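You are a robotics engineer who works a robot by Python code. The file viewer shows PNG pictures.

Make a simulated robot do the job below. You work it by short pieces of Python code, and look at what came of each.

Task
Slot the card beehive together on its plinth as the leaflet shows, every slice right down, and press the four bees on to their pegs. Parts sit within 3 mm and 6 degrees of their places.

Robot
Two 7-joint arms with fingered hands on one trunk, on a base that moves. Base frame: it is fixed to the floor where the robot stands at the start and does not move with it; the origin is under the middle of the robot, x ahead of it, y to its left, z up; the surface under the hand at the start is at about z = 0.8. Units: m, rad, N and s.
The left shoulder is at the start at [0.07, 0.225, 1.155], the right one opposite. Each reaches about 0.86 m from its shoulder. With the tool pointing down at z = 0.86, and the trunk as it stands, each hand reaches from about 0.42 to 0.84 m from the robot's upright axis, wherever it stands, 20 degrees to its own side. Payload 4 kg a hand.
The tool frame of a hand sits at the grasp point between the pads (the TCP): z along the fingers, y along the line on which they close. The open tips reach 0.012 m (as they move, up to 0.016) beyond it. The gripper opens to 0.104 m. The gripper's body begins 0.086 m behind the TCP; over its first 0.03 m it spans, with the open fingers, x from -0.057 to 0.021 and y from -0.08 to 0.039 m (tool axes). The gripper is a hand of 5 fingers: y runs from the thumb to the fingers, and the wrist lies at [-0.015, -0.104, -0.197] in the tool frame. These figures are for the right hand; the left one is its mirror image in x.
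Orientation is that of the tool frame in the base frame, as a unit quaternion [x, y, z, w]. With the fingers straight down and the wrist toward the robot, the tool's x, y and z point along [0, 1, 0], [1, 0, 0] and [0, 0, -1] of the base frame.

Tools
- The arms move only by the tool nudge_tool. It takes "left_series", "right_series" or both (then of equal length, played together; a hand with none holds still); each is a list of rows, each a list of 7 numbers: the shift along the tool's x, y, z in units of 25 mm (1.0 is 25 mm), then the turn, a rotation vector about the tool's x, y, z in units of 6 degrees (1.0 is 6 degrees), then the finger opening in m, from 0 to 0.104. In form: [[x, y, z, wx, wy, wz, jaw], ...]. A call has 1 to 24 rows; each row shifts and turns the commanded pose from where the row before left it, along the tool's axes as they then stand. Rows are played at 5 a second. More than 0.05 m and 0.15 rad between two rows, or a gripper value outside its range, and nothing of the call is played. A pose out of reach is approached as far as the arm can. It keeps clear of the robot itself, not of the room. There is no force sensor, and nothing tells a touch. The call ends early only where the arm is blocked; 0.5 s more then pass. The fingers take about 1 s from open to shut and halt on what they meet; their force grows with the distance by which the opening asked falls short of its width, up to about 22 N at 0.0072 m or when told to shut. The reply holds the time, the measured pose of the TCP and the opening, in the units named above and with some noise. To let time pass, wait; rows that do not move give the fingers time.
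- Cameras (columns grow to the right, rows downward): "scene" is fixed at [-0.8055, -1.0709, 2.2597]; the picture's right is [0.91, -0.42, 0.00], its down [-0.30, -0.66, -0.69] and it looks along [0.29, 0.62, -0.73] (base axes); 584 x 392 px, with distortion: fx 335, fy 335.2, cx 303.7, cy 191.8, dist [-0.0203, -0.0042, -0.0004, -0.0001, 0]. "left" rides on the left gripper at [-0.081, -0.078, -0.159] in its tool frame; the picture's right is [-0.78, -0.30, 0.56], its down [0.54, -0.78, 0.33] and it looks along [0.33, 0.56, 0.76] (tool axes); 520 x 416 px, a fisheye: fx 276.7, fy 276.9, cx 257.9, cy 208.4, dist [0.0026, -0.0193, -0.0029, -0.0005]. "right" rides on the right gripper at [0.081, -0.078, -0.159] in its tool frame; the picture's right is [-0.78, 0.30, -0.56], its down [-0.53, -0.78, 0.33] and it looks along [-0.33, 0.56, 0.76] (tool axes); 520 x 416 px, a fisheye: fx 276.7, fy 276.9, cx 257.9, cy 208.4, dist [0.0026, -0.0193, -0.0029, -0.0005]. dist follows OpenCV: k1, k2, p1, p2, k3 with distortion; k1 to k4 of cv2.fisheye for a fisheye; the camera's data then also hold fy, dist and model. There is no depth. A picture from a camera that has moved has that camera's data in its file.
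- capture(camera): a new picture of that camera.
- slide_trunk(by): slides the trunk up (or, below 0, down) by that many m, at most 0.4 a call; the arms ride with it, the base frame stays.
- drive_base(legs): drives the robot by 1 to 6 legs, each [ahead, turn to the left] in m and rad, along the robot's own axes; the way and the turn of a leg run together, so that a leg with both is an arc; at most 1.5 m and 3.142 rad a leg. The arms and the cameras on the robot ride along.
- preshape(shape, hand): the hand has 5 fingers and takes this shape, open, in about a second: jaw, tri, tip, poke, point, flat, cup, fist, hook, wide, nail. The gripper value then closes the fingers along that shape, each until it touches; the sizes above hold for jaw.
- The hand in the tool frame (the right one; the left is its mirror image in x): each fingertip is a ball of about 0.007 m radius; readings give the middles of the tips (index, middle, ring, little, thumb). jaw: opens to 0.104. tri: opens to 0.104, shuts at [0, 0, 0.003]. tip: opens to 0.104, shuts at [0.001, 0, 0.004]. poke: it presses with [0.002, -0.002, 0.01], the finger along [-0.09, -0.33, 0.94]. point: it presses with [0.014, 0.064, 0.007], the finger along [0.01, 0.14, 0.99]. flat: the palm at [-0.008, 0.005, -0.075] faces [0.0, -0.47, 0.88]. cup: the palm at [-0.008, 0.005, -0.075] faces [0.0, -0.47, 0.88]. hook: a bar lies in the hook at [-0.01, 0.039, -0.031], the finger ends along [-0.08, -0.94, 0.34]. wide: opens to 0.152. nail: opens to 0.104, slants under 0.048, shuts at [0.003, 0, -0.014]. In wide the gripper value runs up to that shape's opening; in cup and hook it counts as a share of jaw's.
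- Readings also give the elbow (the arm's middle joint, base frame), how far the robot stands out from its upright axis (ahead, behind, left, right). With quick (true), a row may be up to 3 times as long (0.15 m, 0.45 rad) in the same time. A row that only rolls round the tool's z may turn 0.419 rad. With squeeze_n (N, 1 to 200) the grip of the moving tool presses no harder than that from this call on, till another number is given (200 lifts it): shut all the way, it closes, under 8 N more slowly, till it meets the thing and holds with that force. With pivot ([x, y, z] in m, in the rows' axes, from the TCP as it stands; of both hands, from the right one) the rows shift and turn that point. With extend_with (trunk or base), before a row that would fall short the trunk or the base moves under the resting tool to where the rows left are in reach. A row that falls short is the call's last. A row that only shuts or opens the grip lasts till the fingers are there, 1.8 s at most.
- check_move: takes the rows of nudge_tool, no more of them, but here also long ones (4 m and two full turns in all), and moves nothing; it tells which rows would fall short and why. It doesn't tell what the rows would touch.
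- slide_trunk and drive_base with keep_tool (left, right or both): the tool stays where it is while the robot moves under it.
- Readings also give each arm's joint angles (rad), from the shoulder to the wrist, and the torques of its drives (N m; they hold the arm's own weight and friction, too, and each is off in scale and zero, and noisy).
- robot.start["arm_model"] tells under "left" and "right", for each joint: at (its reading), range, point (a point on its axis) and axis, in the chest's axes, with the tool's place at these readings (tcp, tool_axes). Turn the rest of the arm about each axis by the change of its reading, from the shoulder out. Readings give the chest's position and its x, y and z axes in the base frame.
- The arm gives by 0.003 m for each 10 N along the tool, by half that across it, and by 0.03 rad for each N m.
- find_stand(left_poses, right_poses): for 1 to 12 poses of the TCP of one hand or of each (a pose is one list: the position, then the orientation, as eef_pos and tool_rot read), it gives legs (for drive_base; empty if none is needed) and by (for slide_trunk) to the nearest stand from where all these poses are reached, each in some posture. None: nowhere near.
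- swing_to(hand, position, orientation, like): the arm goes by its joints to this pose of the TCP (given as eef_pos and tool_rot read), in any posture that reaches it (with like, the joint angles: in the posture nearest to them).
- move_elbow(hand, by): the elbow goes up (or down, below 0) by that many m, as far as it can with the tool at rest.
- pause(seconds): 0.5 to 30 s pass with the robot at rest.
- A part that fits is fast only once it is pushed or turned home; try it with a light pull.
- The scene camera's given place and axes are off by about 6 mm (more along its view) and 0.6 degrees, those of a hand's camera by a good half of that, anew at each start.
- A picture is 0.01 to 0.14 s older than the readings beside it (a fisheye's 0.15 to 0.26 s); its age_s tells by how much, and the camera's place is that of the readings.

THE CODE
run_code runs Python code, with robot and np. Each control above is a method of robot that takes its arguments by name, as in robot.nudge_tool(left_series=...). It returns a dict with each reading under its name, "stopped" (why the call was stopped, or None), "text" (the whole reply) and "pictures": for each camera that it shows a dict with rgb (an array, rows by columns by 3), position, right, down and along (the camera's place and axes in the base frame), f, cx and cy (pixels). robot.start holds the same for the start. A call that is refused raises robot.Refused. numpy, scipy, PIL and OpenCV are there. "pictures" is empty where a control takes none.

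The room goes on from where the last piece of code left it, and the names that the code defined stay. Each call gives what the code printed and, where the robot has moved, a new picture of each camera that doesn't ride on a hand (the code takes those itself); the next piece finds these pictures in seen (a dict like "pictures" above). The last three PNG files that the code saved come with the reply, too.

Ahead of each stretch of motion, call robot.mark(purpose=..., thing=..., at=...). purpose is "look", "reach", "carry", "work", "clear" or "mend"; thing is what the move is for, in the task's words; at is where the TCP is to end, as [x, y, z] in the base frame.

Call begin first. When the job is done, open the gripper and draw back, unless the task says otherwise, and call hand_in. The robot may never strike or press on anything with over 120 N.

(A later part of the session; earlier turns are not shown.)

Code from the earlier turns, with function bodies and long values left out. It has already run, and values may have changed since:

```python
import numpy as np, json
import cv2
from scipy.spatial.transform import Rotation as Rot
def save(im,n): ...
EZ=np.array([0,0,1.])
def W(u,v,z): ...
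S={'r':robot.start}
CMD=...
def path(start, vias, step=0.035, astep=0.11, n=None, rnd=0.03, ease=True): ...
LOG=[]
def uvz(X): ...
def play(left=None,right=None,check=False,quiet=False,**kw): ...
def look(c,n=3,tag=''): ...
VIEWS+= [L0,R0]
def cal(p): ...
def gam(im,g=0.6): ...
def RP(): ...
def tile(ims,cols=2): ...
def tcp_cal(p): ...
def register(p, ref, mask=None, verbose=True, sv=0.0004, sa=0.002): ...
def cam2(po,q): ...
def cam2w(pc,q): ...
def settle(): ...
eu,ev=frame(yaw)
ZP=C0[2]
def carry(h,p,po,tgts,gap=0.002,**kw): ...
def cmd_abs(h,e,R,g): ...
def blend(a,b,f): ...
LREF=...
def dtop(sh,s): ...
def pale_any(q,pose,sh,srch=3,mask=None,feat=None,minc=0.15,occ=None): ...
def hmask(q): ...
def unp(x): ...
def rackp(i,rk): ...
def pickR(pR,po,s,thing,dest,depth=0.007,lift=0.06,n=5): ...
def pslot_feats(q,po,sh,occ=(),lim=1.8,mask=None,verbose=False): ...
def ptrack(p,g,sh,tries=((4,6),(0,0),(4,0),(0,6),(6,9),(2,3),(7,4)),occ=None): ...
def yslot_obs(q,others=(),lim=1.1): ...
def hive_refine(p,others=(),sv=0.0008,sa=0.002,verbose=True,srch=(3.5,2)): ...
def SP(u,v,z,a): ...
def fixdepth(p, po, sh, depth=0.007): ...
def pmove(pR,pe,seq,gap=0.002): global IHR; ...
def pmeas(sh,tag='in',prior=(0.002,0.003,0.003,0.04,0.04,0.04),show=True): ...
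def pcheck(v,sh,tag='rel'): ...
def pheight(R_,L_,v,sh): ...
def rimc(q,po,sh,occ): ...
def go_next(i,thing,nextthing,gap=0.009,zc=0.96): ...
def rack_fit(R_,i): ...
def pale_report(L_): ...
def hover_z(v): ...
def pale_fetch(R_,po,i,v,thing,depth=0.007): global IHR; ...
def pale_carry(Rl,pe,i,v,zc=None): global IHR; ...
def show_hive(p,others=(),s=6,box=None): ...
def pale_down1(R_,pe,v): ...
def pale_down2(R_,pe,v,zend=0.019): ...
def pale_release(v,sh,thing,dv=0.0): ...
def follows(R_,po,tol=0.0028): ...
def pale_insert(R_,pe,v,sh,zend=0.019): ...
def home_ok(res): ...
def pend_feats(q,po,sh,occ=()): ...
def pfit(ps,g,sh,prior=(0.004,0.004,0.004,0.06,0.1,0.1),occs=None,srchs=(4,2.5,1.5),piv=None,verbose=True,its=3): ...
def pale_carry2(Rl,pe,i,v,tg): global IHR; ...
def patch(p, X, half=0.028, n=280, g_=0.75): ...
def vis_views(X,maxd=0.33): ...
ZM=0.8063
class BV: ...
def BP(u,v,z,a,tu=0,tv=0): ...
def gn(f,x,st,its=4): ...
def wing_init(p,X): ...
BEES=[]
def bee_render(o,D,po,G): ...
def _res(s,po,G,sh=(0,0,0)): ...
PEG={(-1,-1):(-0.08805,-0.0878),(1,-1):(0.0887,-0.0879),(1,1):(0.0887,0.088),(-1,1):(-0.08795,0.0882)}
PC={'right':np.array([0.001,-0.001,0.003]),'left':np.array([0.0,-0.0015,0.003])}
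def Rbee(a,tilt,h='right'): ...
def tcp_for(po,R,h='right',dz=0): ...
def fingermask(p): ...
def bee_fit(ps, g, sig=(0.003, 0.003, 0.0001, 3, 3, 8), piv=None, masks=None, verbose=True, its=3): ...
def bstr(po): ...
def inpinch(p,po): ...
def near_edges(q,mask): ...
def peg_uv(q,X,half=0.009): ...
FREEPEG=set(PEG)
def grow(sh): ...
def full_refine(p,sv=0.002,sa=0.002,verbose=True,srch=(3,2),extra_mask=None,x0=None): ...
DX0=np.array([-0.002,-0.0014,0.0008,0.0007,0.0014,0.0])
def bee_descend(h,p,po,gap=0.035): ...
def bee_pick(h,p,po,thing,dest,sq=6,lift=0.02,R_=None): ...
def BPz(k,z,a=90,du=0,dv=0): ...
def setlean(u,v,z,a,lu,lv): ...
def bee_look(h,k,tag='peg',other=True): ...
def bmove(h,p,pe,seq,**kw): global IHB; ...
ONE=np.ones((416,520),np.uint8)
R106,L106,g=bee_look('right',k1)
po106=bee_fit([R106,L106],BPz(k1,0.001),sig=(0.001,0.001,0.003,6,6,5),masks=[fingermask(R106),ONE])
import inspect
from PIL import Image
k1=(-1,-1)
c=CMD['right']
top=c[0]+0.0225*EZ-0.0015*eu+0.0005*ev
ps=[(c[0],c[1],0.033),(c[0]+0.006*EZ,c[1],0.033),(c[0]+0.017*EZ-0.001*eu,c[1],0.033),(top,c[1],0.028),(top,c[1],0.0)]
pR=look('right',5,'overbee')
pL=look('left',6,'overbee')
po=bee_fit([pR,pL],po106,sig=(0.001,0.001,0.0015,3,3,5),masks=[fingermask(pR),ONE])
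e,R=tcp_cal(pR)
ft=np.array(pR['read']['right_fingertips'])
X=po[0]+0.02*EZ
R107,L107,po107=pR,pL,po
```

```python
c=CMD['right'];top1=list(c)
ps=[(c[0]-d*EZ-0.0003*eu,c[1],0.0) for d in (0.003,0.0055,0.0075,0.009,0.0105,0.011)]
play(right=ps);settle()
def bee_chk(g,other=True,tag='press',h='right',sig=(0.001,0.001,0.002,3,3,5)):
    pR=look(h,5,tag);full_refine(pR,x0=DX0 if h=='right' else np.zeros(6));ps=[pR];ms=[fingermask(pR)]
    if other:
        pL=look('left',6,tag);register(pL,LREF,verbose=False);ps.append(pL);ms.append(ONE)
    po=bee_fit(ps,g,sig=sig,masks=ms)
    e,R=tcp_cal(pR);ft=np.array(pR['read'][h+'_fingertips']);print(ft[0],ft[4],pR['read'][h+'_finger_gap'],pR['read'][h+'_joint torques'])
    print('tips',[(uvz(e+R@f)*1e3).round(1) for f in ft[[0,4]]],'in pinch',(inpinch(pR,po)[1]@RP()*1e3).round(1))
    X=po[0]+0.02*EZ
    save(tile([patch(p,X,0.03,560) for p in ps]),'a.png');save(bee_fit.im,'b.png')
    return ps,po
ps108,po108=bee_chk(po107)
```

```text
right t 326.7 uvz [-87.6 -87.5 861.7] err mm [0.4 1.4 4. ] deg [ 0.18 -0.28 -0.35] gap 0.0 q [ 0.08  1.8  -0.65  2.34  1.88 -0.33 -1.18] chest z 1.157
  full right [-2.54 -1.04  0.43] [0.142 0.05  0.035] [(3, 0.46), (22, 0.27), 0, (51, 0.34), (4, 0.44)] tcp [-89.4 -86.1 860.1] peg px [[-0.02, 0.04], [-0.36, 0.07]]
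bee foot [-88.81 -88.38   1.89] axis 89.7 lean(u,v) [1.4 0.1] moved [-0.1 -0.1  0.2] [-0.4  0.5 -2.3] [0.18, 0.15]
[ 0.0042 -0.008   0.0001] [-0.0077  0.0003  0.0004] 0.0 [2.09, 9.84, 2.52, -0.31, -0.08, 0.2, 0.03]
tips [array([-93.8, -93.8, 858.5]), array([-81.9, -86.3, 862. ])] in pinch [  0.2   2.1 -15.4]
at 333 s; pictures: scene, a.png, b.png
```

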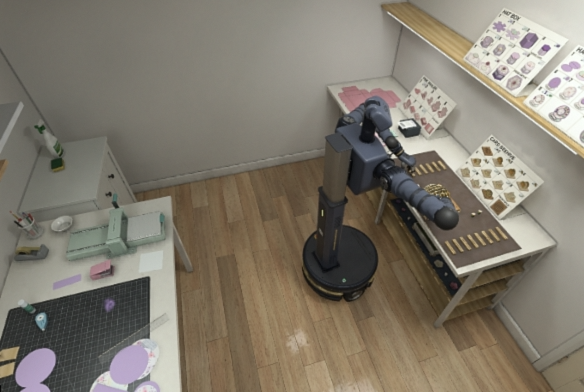

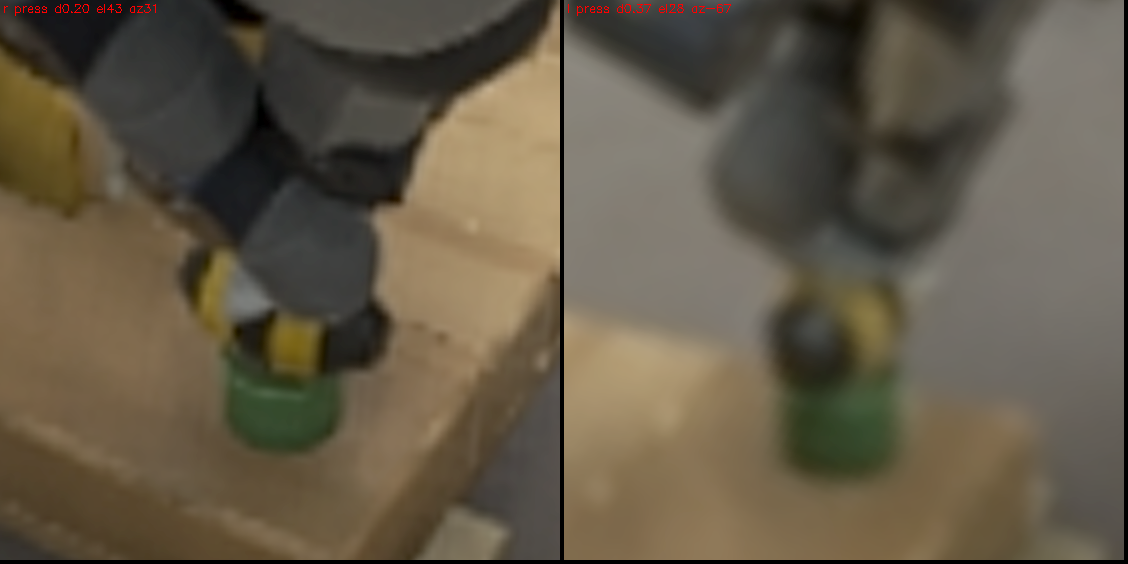

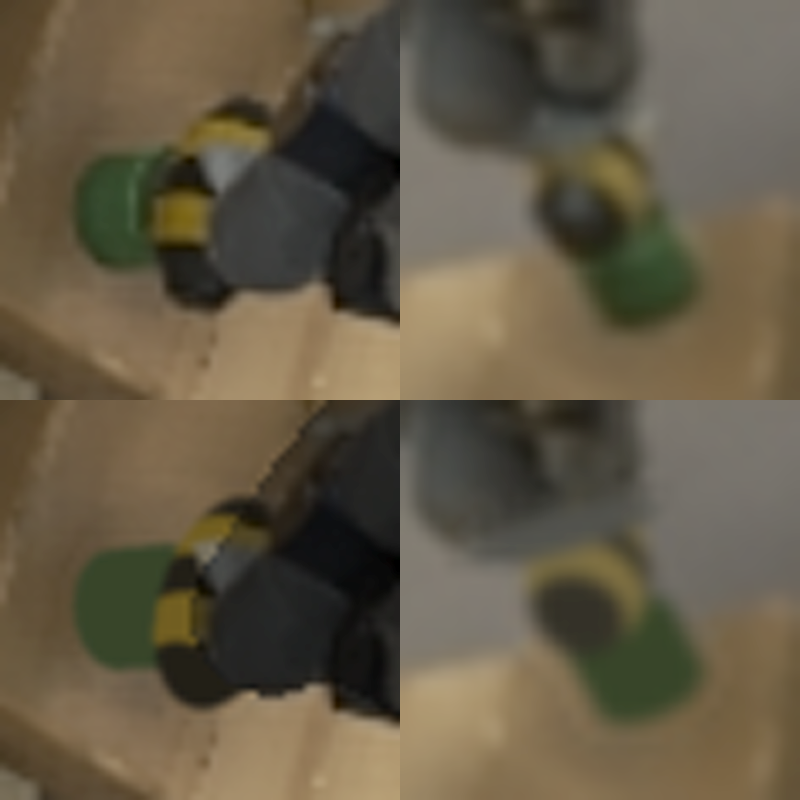

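```python
c=CMD['right']
ps=[(c[0]-d*EZ,c[1],0.0) for d in (0.0015,0.003,0.004)]
play(right=ps);settle()
ps109,po109=bee_chk(po108)
```

```text
right t 336.0 uvz [-87.5 -86.2 861.3] err mm [0.6 2.7 7.6] deg [ 0.08 -0.38 -0.48] gap 0.0 q [ 0.07  1.79 -0.65  2.34  1.86 -0.33 -1.16] chest z 1.1574
  full right [-2.21 -1.25  0.33] [0.106 0.063 0.015] [(3, 0.72), (22, 0.36), 0, (49, 0.3), (4, 0.68)] tcp [-89.  -85.  859.4] peg px [[-0.29, -0.24], [-0.17, -0.05]]
bee foot [-88.71 -88.4    1.69] axis 90.3 lean(u,v) [1.2 0.1] moved [ 0.  -0.  -0.2] [-0.  -0.2  0.5] [0.2, 0.13]
[ 0.0033 -0.0086 -0.0009] [-0.0071 -0.0011  0.0006] 0.0 [-0.69, 9.56, -0.05, -1.09, -0.36, -0.66, 0.08]
tips [array([-92.9, -93.4, 859. ]), array([-82.1, -86.6, 860.9])] in pinch [ -0.1   2.1 -15.3]
at 342 s; pictures: scene, a.png, b.png
```

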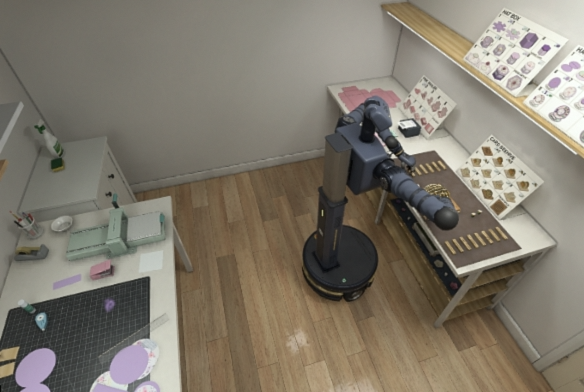

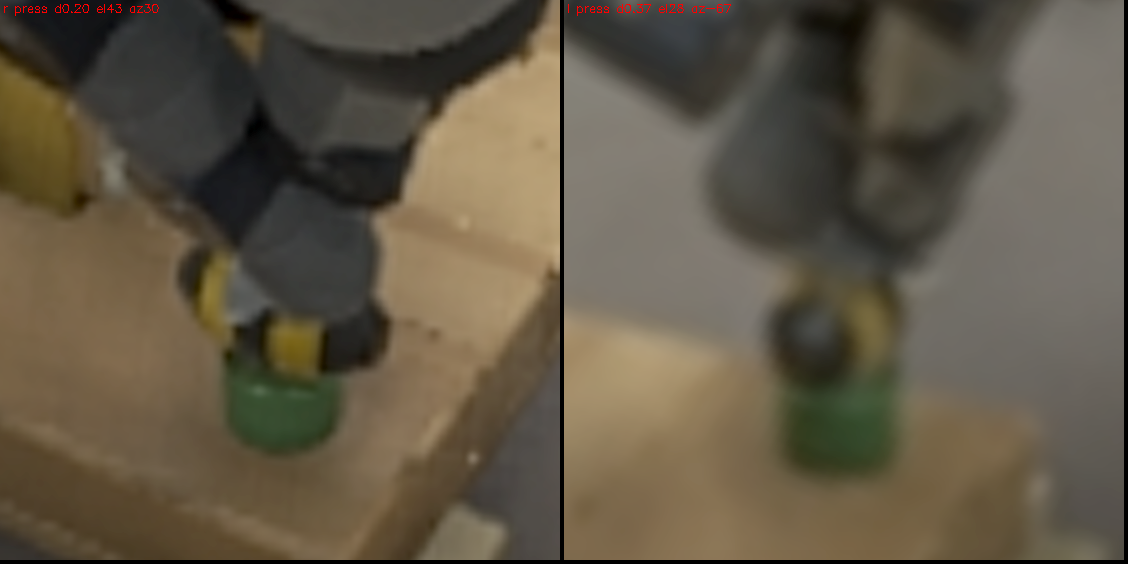

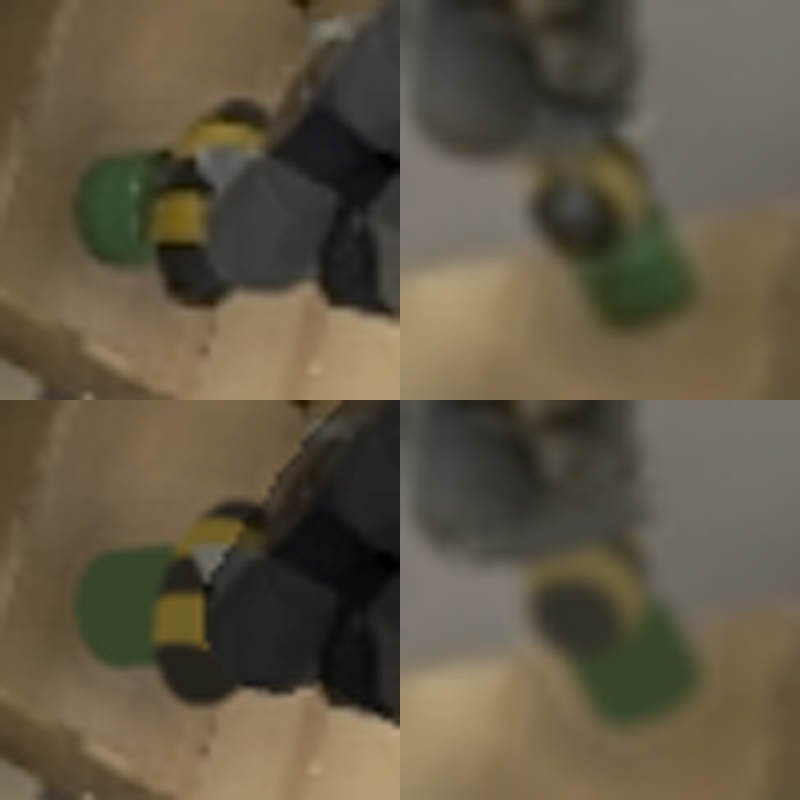

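```python
c=CMD['right'];Rc=c[1]
g1=W(-0.0875,-0.0893,0.850);up=W(-0.0875,-0.0893,0.8675)
ps=[(c[0]+0.006*EZ,Rc,0.0),(up,Rc,0.0),(up,Rc,0.035),(up-0.005*EZ,Rc,0.035),(up-0.013*EZ,Rc,0.034),(g1,Rc,0.034)]
play(right=ps);settle()
ps110,po110=bee_chk(po109,tag='open')
```

```text
right t 346.8 uvz [-85.7 -87.7 849.7] err mm [ 2.   1.4 -0.3] deg [ 0.22  0.07 -0.34] gap 0.0341 q [ 0.06  1.77 -0.66  2.32  1.84 -0.33 -1.17] chest z 1.1563
  full right [-2.74 -2.1  -0.36] [0.112 0.051 0.033] [(2, 0.76), (13, 0.33), 0, (43, 0.4), (4, 0.88)] tcp [-88.8 -87.4 847.9] peg px [[-0.14, -0.15], [-0.64, 0.16]]
bee foot [-88.69 -88.     1.9 ] axis 91.2 lean(u,v) [ 1.3 -0.7] moved [0.  0.2 0.2] [0.8 0.1 0.9] [0.2, 0.17]
[-0.0008  0.0246  0.0039] [-0.0005 -0.0253  0.0024] 0.0341 [4.97, 11.12, 4.67, 1.33, 0.16, 0.68, 0.11]
tips [array([-85.4, -62.9, 845.3]), array([ -89.2, -112.6,  844.8])] in pinch [-0.2  0.  -0.2]
at 347 s; pictures: scene, a.png, b.png
```

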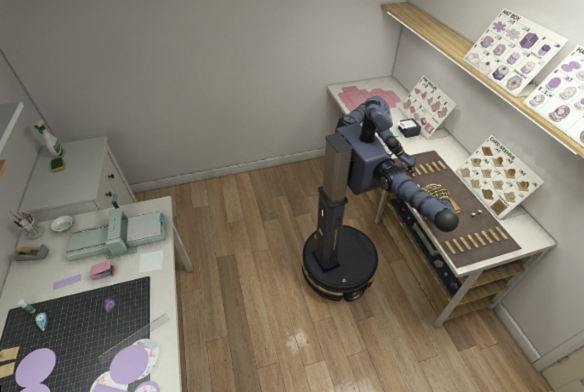

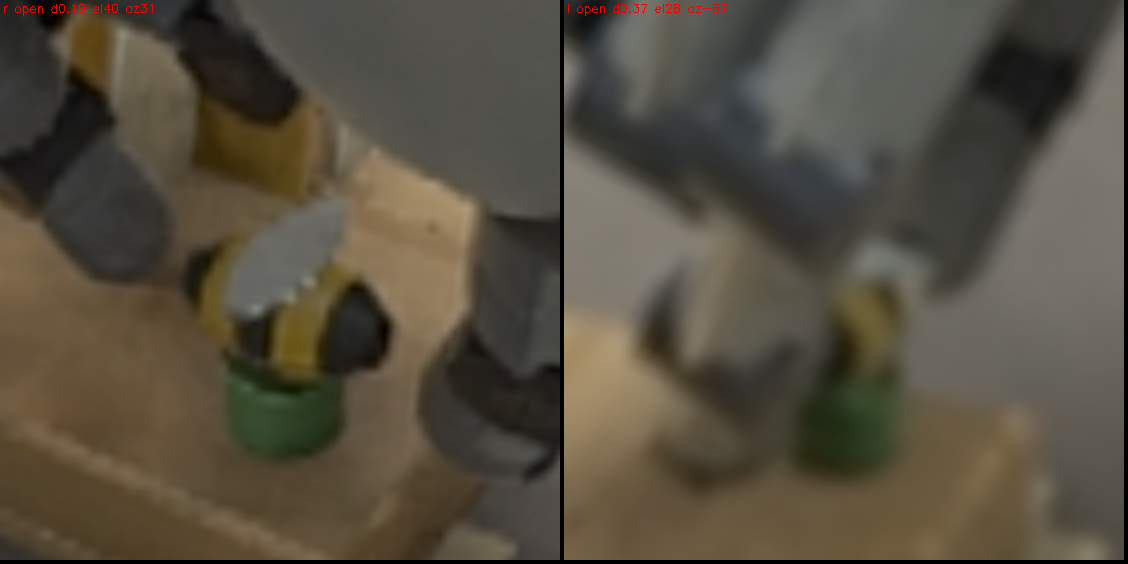

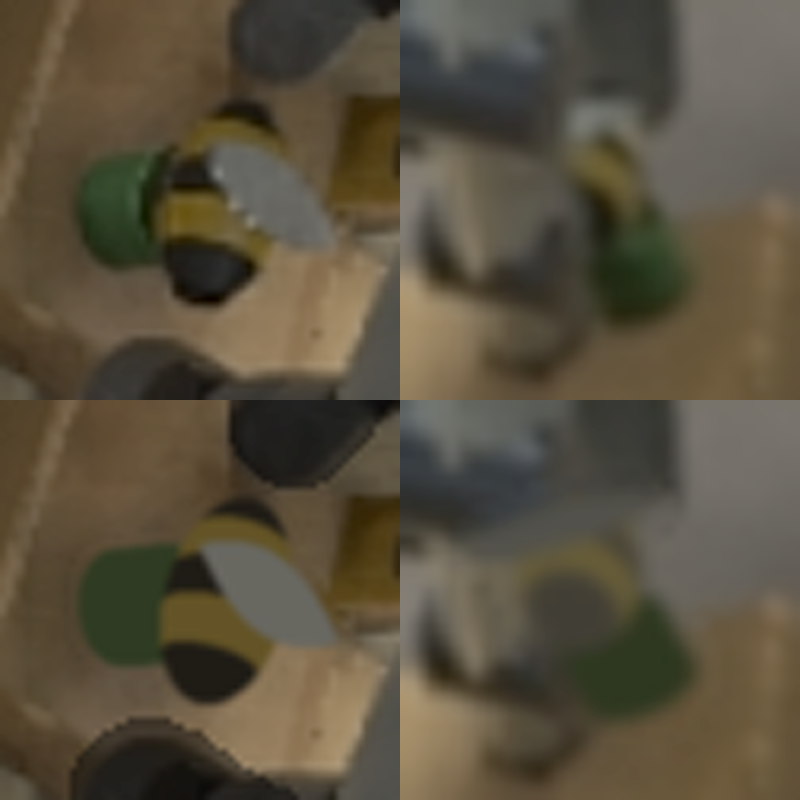

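```python
c=CMD['right']
r=play(right=[(c[0],c[1],0.0)],squeeze_n=1.5);print(r['right_fingertips'][0],r['right_fingertips'][4],r['right_finger_gap'])
```

```text
right t 348.4 uvz [-85.6 -87.5 849.6] err mm [ 2.1  1.6 -0.4] deg [ 0.34 -0.05 -0.43] gap 0.0204 q [ 0.06  1.77 -0.66  2.32  1.84 -0.33 -1.17] chest z 1.1563
[0.0, 0.0165, 0.0034] [0.0007, -0.019, 0.0027] 0.0204
at 348 s; pictures: scene
```

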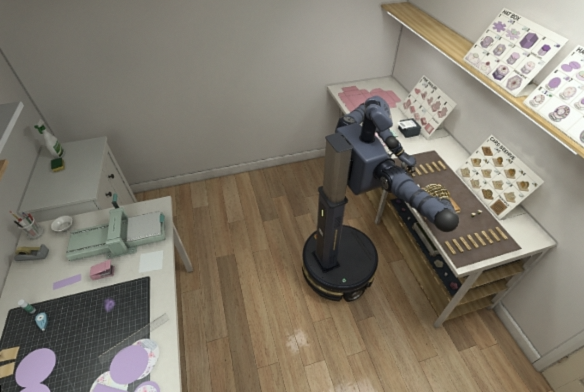

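```python
c=CMD['right']
play(right=[(c[0]+d*EZ,c[1],0.0) for d in (0.0015,0.003,0.0045)]);settle()
ps111,po111=bee_chk(po110,tag='pull',sig=(0.001,0.001,0.004,3,3,5))
```

```text
right t 349.4 uvz [-86. -89. 853.] err mm [ 1.5  0.1 -1.5] deg [ 0.34 -0.05 -0.43] gap 0.0211 q [ 0.07  1.78 -0.66  2.33  1.85 -0.33 -1.17] chest z 1.1563
  full right [-2.33 -1.03 -0.09] [0.05  0.038 0.025] [(2, 0.79), (12, 0.26), 0, (48, 0.36), (4, 0.28)] tcp [-88.  -87.3 851.8] peg px [[-0.15, -0.07], [-0.03, 0.03]]
bee foot [-88.54 -88.13   1.66] axis 91.8 lean(u,v) [ 2.3 -0.4] moved [ 0.4 -0.1 -0.2] [-0.2  1.   0.6] [0.22, 0.22]
[0.     0.0165 0.0034] [ 0.0007 -0.019   0.0027] 0.0211 [4.92, 11.22, 5.1, 0.47, 0.13, 0.72, 0.01]
tips [array([-86. , -70.8, 849.1]), array([ -89. , -106.2,  848.3])] in pinch [ 0.4  0.7 -4.1]
at 350 s; pictures: scene, a.png, b.png
```

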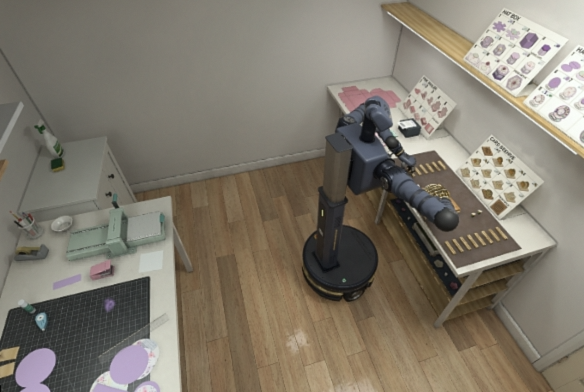

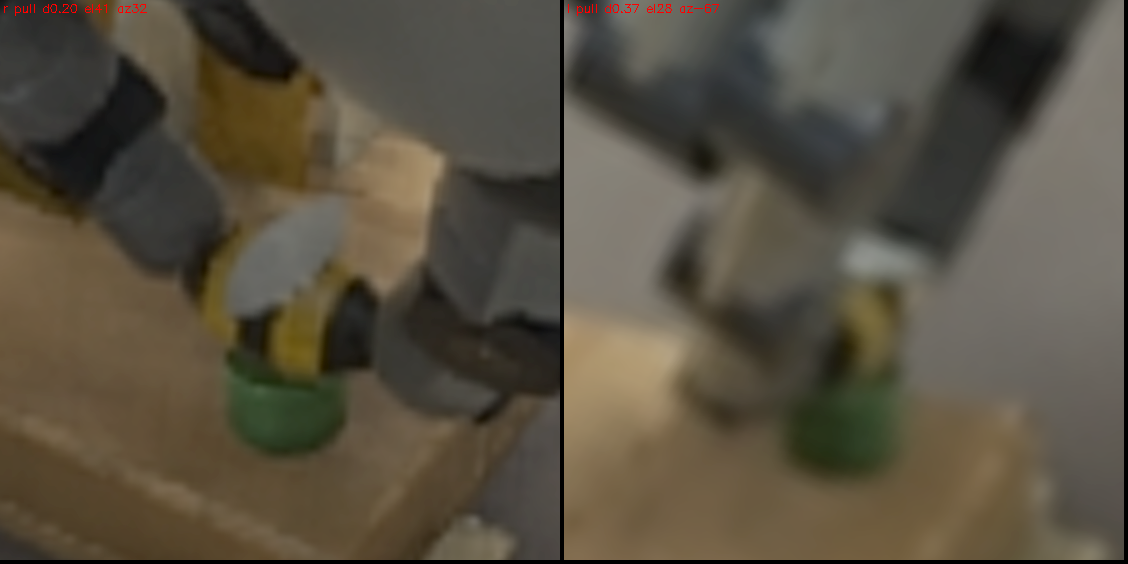

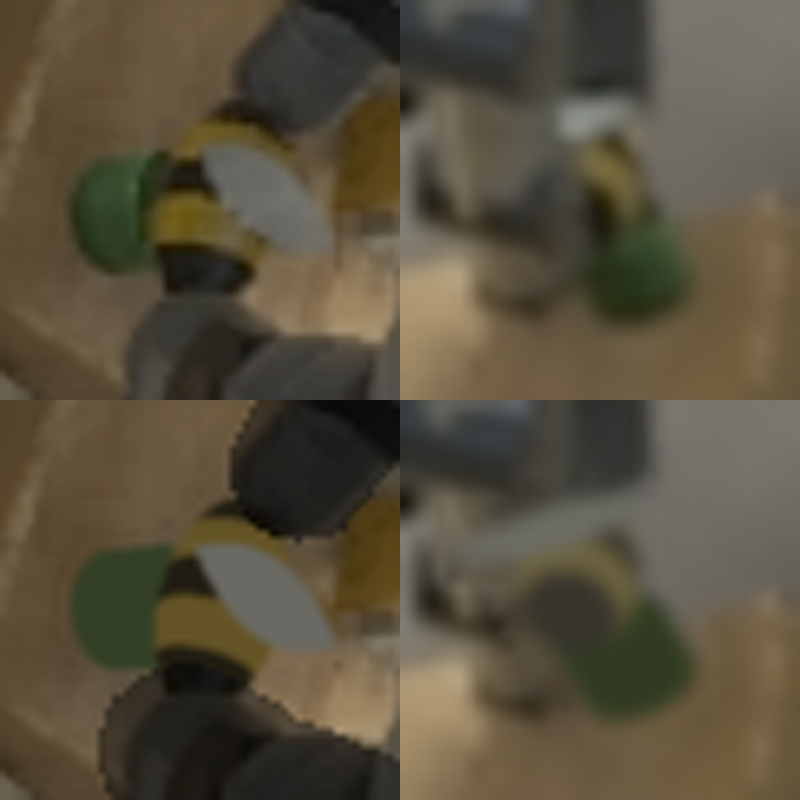

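```python
for r,c in LOG[-16:]:
    print(r['time_s'],r['right_finger_gap'],r['right_fingertips'][0],r['right_fingertips'][4],(uvz(c['right'][0])*1e3).round(1),(uvz(np.array(r['right_eef_pos']))*1e3).round(1),c['right'][2],r['right_joint torques'][:4])
vs=[p for p in VIEWS if p['cam']=='right' and p['tag'] in('beelift','peg','open','pull')]
print([p['tag'] for p in vs])
ims=[]
for p in [vs[-6],vs[-2],vs[-1]]:
    e,R=tcp_cal(p);ims.append(patch(p,e+R@np.array([0,0,0.004]),0.03,500))
save(tile(ims,3),'a.png')
```

```text
302.7 0.0 [0.0024, 0.0054, 0.0041] [0.0003, -0.0073, 0.0037] [  0.  -70.5 907.4] [ 8.00e-01 -6.94e+01  9.06e+02] 0.002 [8.02, 9.59, 6.92, 0.71]
304.0 0.0 [0.0024, 0.0054, 0.0041] [0.0003, -0.0073, 0.0037] [  0.  -70.8 904.1] [  1.4 -71.5 902.8] 0.002 [7.78, 10.22, 6.47, 0.61]
306.3 0.0099 [0.0006, 0.0102, 0.0041] [-0.0001, -0.0119, 0.0032] [  0.  -73.8 916.1] [ 6.000e-01 -7.250e+01  9.139e+02] 0.008 [8.37, 9.33, 6.96, 1.21]
309.1 0.0395 [0.0, 0.0252, 0.0046] [-0.0006, -0.0261, 0.0036] [ 119.6 -209.   847.8] [ 121.1 -208.5  845.8] 0.04 [9.76, 11.61, 7.23, 1.34]
310.8 0.0365 [0.0002, 0.0251, 0.0043] [-0.0003, -0.0252, 0.0039] [ 121.2 -208.   828.7] [ 121.9 -208.4  827.3] 0.035 [10.45, 10.57, 7.08, 0.9]
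312.8 0.0179 [-0.0001, 0.0166, 0.0039] [-0.0002, -0.0175, 0.0026] [ 121.2 -208.   828.7] [ 122.  -208.3  827.4] 0.0 [10.23, 11.77, 7.03, 1.26]
313.9 0.0196 [0.0008, 0.0178, 0.0038] [-0.0002, -0.0175, 0.0026] [ 121.2 -208.   848.7] [ 120.7 -208.2  845.9] 0.0 [10.37, 10.75, 7.06, 1.25]
317.0 0.019 [-0.0003, 0.0169, 0.0039] [-0.0002, -0.0175, 0.0026] [-85.1 -88.5 863. ] [-85.2 -87.3 861.1] 0.0 [4.41, 10.84, 5.33, -0.02]
318.7 0.0177 [-0.0006, 0.0172, 0.0056] [-0.0005, -0.0187, 0.0029] [-85.7 -90.  853.1] [-83.8 -89.5 851.9] 0.0 [4.92, 11.41, 5.06, 0.59]
320.3 0.0189 [0.0005, 0.0152, 0.0035] [-0.0001, -0.019, 0.003] [-85.9 -89.4 846.2] [-84.4 -88.4 845.7] 0.0 [3.12, 10.49, 4.04, 1.22]
324.3 0.0 [0.002, 0.0031, 0.004] [-0.0012, -0.0054, 0.0029] [-87.4 -88.9 868.7] [-86.3 -87.5 866.7] 0.0 [4.9, 11.18, 5.1, 0.93]
326.7 0.0 [0.0042, -0.008, 0.0001] [-0.0077, 0.0003, 0.0004] [-87.7 -88.9 857.7] [-87.6 -87.5 861.7] 0.0 [1.69, 9.87, 2.78, -0.29]
336.0 0.0 [0.0033, -0.0086, -0.0009] [-0.0071, -0.0011, 0.0006] [-87.7 -88.9 853.7] [-87.5 -86.2 861.3] 0.0 [-0.85, 9.29, 0.65, -1.13]
346.8 0.0341 [-0.0008, 0.0246, 0.0039] [-0.0005, -0.0253, 0.0024] [-87.5 -89.3 850. ] [-85.7 -87.7 849.7] 0.034 [4.17, 10.51, 5.2, 0.75]
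348.4 0.0204 [0.0, 0.0165, 0.0034] [0.0007, -0.019, 0.0027] [-87.5 -89.3 850. ] [-85.6 -87.5 849.6] 0.0 [4.29, 11.08, 4.92, 0.6]
349.4 0.0211 [0.0, 0.0165, 0.0034] [0.0007, -0.019, 0.0027] [-87.5 -89.3 854.5] [-86. -89. 853.] 0.0 [5.67, 11.86, 5.13, 0.83]
['beelift', 'peg', 'peg', 'peg', 'open', 'pull']
at 350 s; pictures: a.png
```

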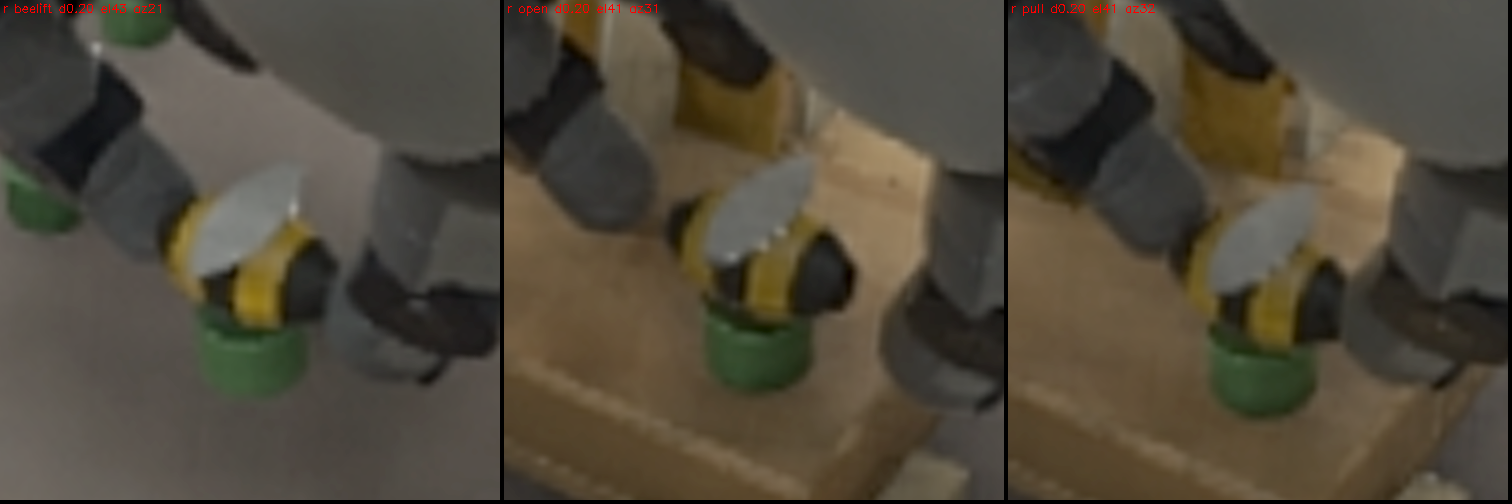

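```python
h='right';c=CMD[h]
b=BEES[2];pb=BP(b[0],b[1],ZM,b[2]);Rg=Rbee(b[2],0);eg=tcp_for(pb,Rg,h,dz=0.022)
tg=cmd_abs(h,eg,Rg,0.04)
print(uvz(tg[0])*1e3)
v1=(c[0]+0.03*EZ-0.004*ev,c[1],0.036)
v2=(W(-0.06,-0.145,0.89),blend((c[0],c[1]),(tg[0],tg[1]),0.2)[1],0.038)
v3=(W(0.10,-0.16,0.88),blend((c[0],c[1]),(tg[0],tg[1]),0.9)[1],0.04)
ps=[(c[0],c[1],0.035)]+path((c[0],c[1],0.035),[v1,v2,v3,tg],rnd=0.02)
for p in ps: print((uvz(p[0])*1e3).round(1),p[2])
play(right=ps,check=True)
# later poses
Rq=Rbee(90,0)
for k in((1,-1),(1,1)):
    print(robot.find_stand(right_poses=[list(tcp_for(BPz(k,0.0),Rq))+list(Rot.from_matrix(Rq).as_quat())])['text'])
```

```text
[ 156.82138468 -159.67291195  848.15196417]
[-87.5 -89.3 854.5] 0.035
[-87.5 -90.8 865.4] 0.035364546137651574
[-83.8 -99.8 881.8] 0.03614996382190522
[ -70.7 -124.9  887.9] 0.03722188395140123
[ -50.4 -144.2  889.2] 0.038107324334479865
[ -20.1 -148.7  887.5] 0.038498888380024784
[  11.2 -151.7  885.5] 0.0388904524255697
[  42.6 -154.6  883.6] 0.03928201647111462
[  73.9 -157.6  881.6] 0.03967358051665954
[ 104.2 -159.7  876.1] 0.04
[ 132.1 -159.8  862. ] 0.04
[ 149.9 -159.7  852. ] 0.04
[ 156.8 -159.7  848.2] 0.04
every row is in reach
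right fingertips at the last pose, as now bent (base frame): [[0.589, -0.376, 0.842], [0.585, -0.399, 0.896], [0.597, -0.41, 0.904], [0.605, -0.417, 0.91], [0.569, -0.407, 0.843]]
legs: []
by: 0.0
legs: []
by: 0.0
at 350 s; pictures: scene
```

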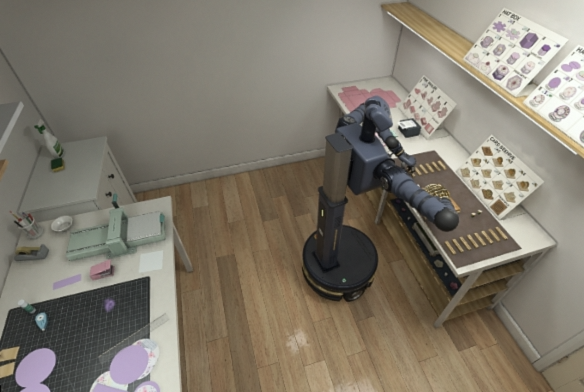

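```python
robot.mark(purpose='clear',thing='first bee',at=ps[2][0].tolist())
play(right=ps[:1],squeeze_n=6,quiet=True)
robot.mark(purpose='reach',thing='second bee',at=tcp_for(pb,Rg,h).tolist())
play(right=ps[1:]);settle()
FREEPEG.discard(k1)
p=look('right',5,'bee');full_refine(p,x0=DX0)
po=bee_fit([p],pb,sig=(0.004,0.004,0.0001,0.3,0.3,5))
print('in pinch',(inpinch(p,po)[0]*1e3).round(1))
save(bee_fit.im,'a.png');save(gam(p['rgb'].astype(np.uint8),0.8),'b.png')
pL=look('left',6,'bee1');register(pL,LREF,verbose=False);po1=bee_fit([pL],BPz(k1,0.0017),sig=(0.0003,0.0003,0.002,1,1,8),masks=[ONE]);save(patch(pL,po1[0]+0.012*EZ,0.03,500),'c.png')
R112,po112=p,po
```

```text
right t 354.1 uvz [ 157.  -159.6  845.5] err mm [ 0.2  0.  -2.7] deg [ 0.38  0.19 -0.17] gap 0.041 q [ 0.77  0.93 -0.58  1.24  1.59 -1.31 -0.99] chest z 1.1533
  full right [-2.65 -0.26  0.7 ] [ 0.09   0.187 -0.053] [(9, 0.68), (7, 0.35), (119, 0.14), (95, 0.41), (2, 0.45)] tcp [ 155.6 -158.6  845.2] peg px [[-0.1, 0.14]]
bee foot [ 155.17 -159.89  -20.04] axis 64.8 lean(u,v) [-0. -0.] moved [-0.4 -0.2 -0. ] [ 0.  -0.  -0.4] [0.28]
in pinch [-0.7 -0.8 18.5]
bee foot [-88.06 -87.84   2.04] axis 91.2 lean(u,v) [-0.1  0. ] moved [-0.  -0.   0.3] [-0.  -0.1  1.2] [0.22]
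at 355 s; pictures: scene, a.png, b.png, c.png
```

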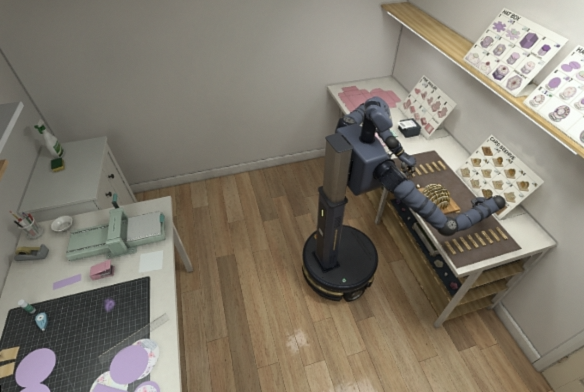

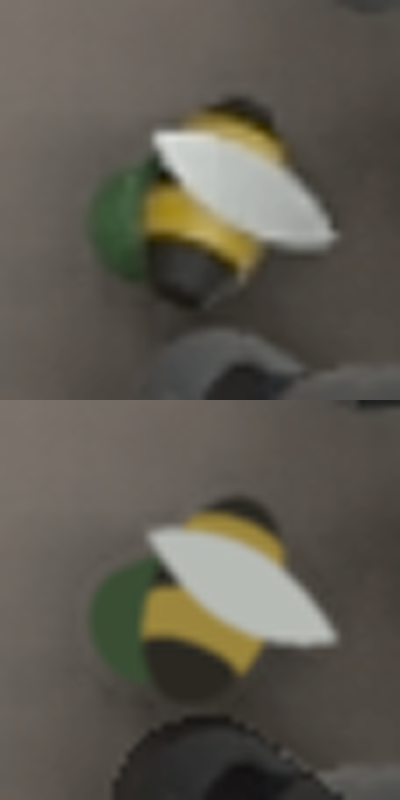

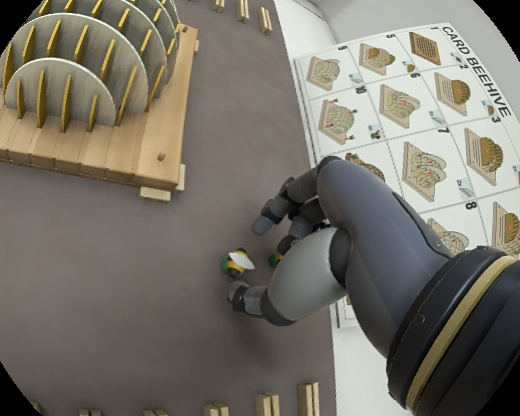

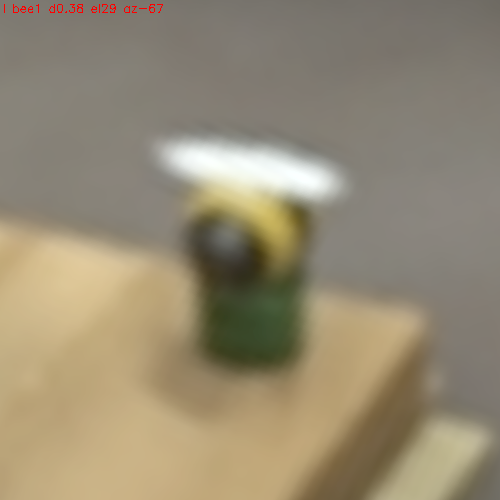

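```python
R113,po113=bee_descend('right',R112,po112)
im=R113['rgb']
save(cv2.resize(gam(np.clip(R112['rgb'],0,255).astype(np.uint8),0.9)[85:165,305:395],None,fx=10,fy=10,interpolation=cv2.INTER_CUBIC),'c.png')
```

```text
right t 355.7 uvz [ 157.9 -161.1  827.3] err mm [ 0.7 -0.6 -2.3] deg [0.24 0.12 0.04] gap 0.0363 q [ 0.75  0.91 -0.58  1.2   1.58 -1.29 -1.03] chest z 1.1533
  full right [-2.46 -0.74 -0.02] [ 0.13   0.154 -0.045] [(9, 0.69), (7, 0.49), (84, 0.14), (47, 0.61), (2, 0.09)] tcp [ 156.9 -159.8  826.7] peg px [[0.0, 0.04]]
bee foot [ 155.3  -159.71  -20.04] axis 64.8 lean(u,v) [0. 0.] moved [ 0.1  0.2 -0. ] [-0.  0. -0.] [0.29]
in pinch [0.7 0.3 0.3] [-0.5  0.6 -0.3] turn -0.2 [0.0005, 0.0247, 0.0044] [-0.0005, -0.0255, 0.003]
at 356 s; pictures: scene, a.png, b.png, c.png
```

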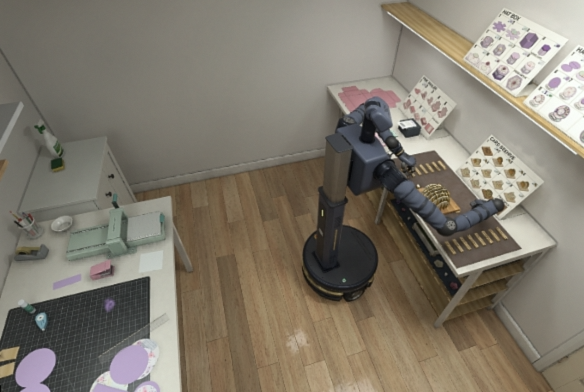

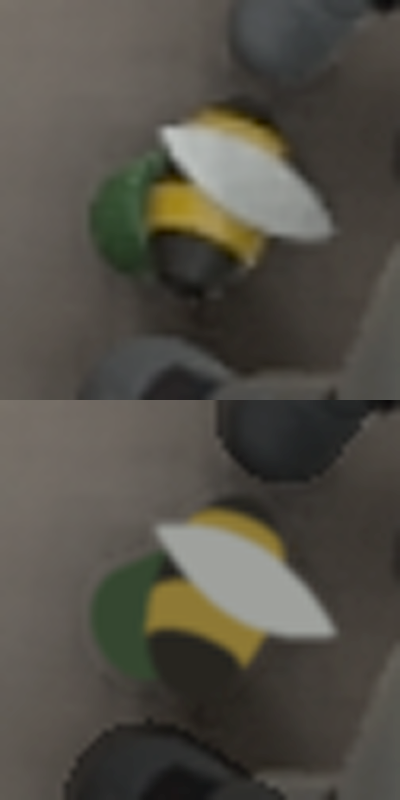

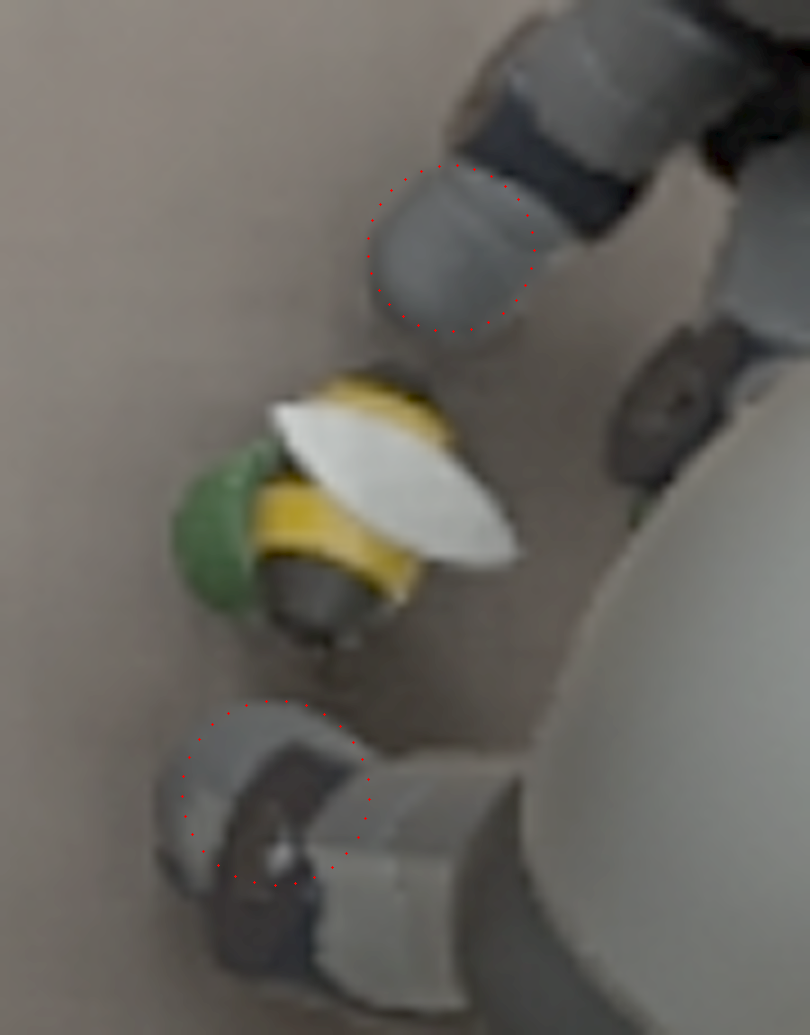

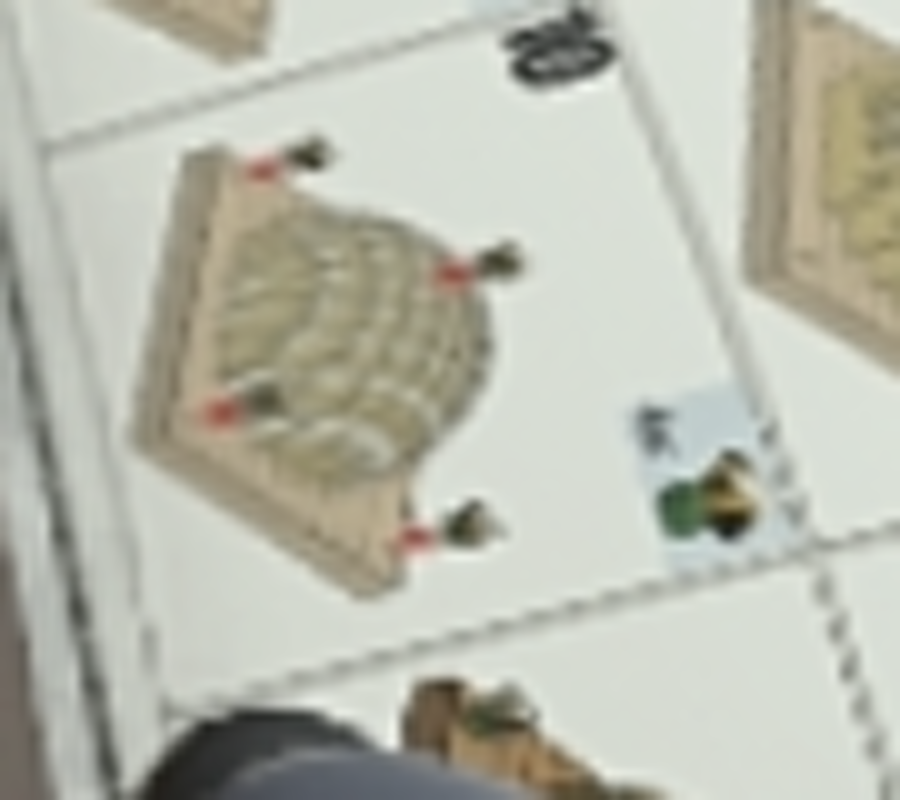

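```python
k2=(1,-1)
R114,po114=bee_pick('right',R113,po113,'second bee',tcp_for(BPz(k2,0.002),Rbee(90,0)),lift=0.025)
```

```text
[-0.0003, 0.0169, 0.0041] [-0.0003, -0.0182, 0.0033] 0.0209
right t 358.8 uvz [ 159.3 -161.3  852.5] err mm [ 2.  -1.  -2.1] deg [0.35 0.08 0.04] gap 0.0209 q [ 0.78  0.93 -0.57  1.24  1.58 -1.33 -0.99] chest z 1.1533
  full right [-2.66 -0.25  0.45] [ 0.091  0.197 -0.056] [(9, 0.76), (8, 0.26), (121, 0.13), (115, 0.38), (2, 0.13)] tcp [ 156.7 -159.6  852.3] peg px [[0.01, -0.06]]
pred foot [ 155.07 -159.47    5.55] axis 64.8 lean(u,v) [0.1 0. ]
bee foot [ 155.42 -160.06    5.21] axis 65.0 lean(u,v) [0.9 2.2] moved [ 0.6  0.  -0.4] [-2.1  0.8  0.2] [0.31]
in pinch [0.5 0.8 0.7] [-0.0003, 0.0169, 0.0041] [-0.0003, -0.0182, 0.0033] 0.0209
at 359 s; pictures: scene, a.png, b.png
```

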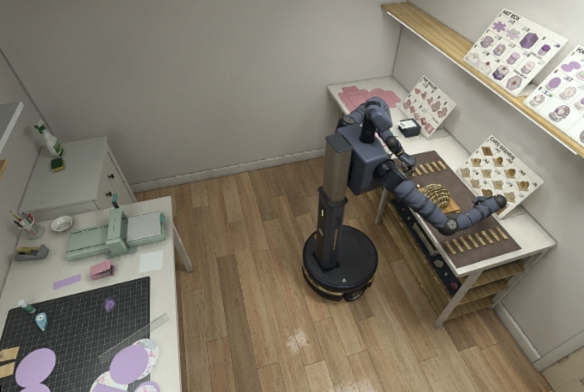

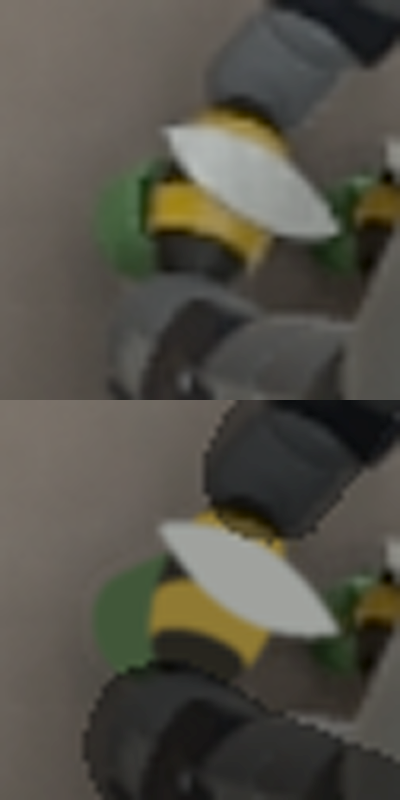

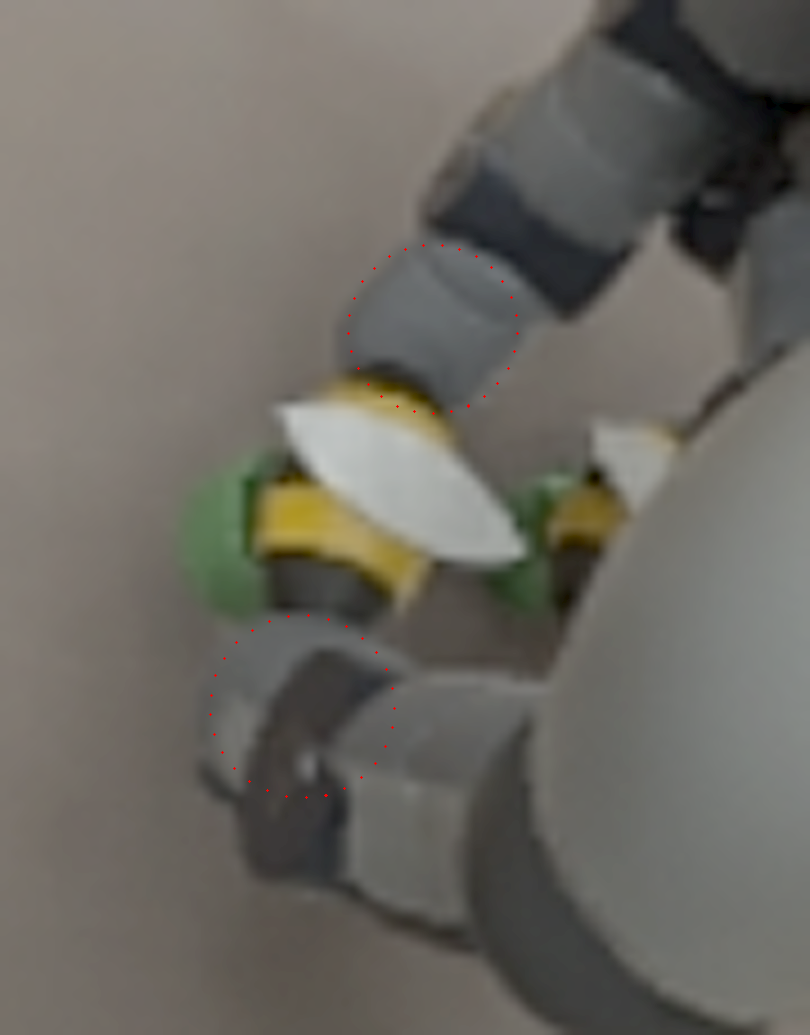

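```python
h='right';p=R114
pred=cam2w(cam2(po113,cal(R113)),cal(R114));pe=blend(pred,po114,0.5);print(bstr(pe))
IHB=cam2(pe,cal(p))
ps=carry(h,p,pe,[BP(0.135,-0.138,ZP+0.02,74),BP(0.098,-0.098,ZP+0.02,88),BPz(k2,0.0135)],gap=0.0,step=0.025,rnd=0.015)
r=play(right=ps,check=True)
if 'every row is in reach' in r['text']:
    play(right=ps);settle()
    R115,_,g115=bee_look(h,k2,other=False);FREEPEG.discard(k2)
    po115=bee_fit([R115],g115,sig=(0.0015,0.0015,0.0007,5,5,5))
    save(bee_fit.im,'a.png');save(tile([patch(R115,W(*PEG[k2],ZP+0.018),0.03,560)]),'b.png');save(gam(R115['rgb'].astype(np.uint8),0.8),'c.png')
```

```text
foot [ 155.25 -159.77    5.38] axis 64.9 lean(u,v) [0.5 1.1]
every row is in reach
right fingertips at the last pose, as now bent (base frame): [[0.526, -0.294, 0.858], [0.532, -0.316, 0.92], [0.548, -0.32, 0.927], [0.56, -0.322, 0.932], [0.522, -0.329, 0.858]]
right t 361.0 uvz [ 91.  -87.7 860.2] err mm [ 0.7  0.8 -2.6] deg [-0.12  0.02 -0.32] gap 0.0209 q [ 0.74  0.93 -0.61  1.47  1.69 -1.46 -1.15] chest z 1.1539
  full right [-2.1   0.09 -0.29] [0.263 0.053 0.086] [(4, 0.73), (11, 0.26), (252, 0.2), (336, 0.36), 0] tcp [ 89.4 -87.2 860. ] peg px []
pred foot [ 88.13 -87.68  13.04] axis 89.5 lean(u,v) [0.  0.3]
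bee foot [ 88.12 -87.97  13.09] axis 90.7 lean(u,v) [0.7 1.5] moved [0.2 0.  0. ] [-1.2  0.8  1.2] [0.33]
at 362 s; pictures: scene, a.png, b.png, c.png
```

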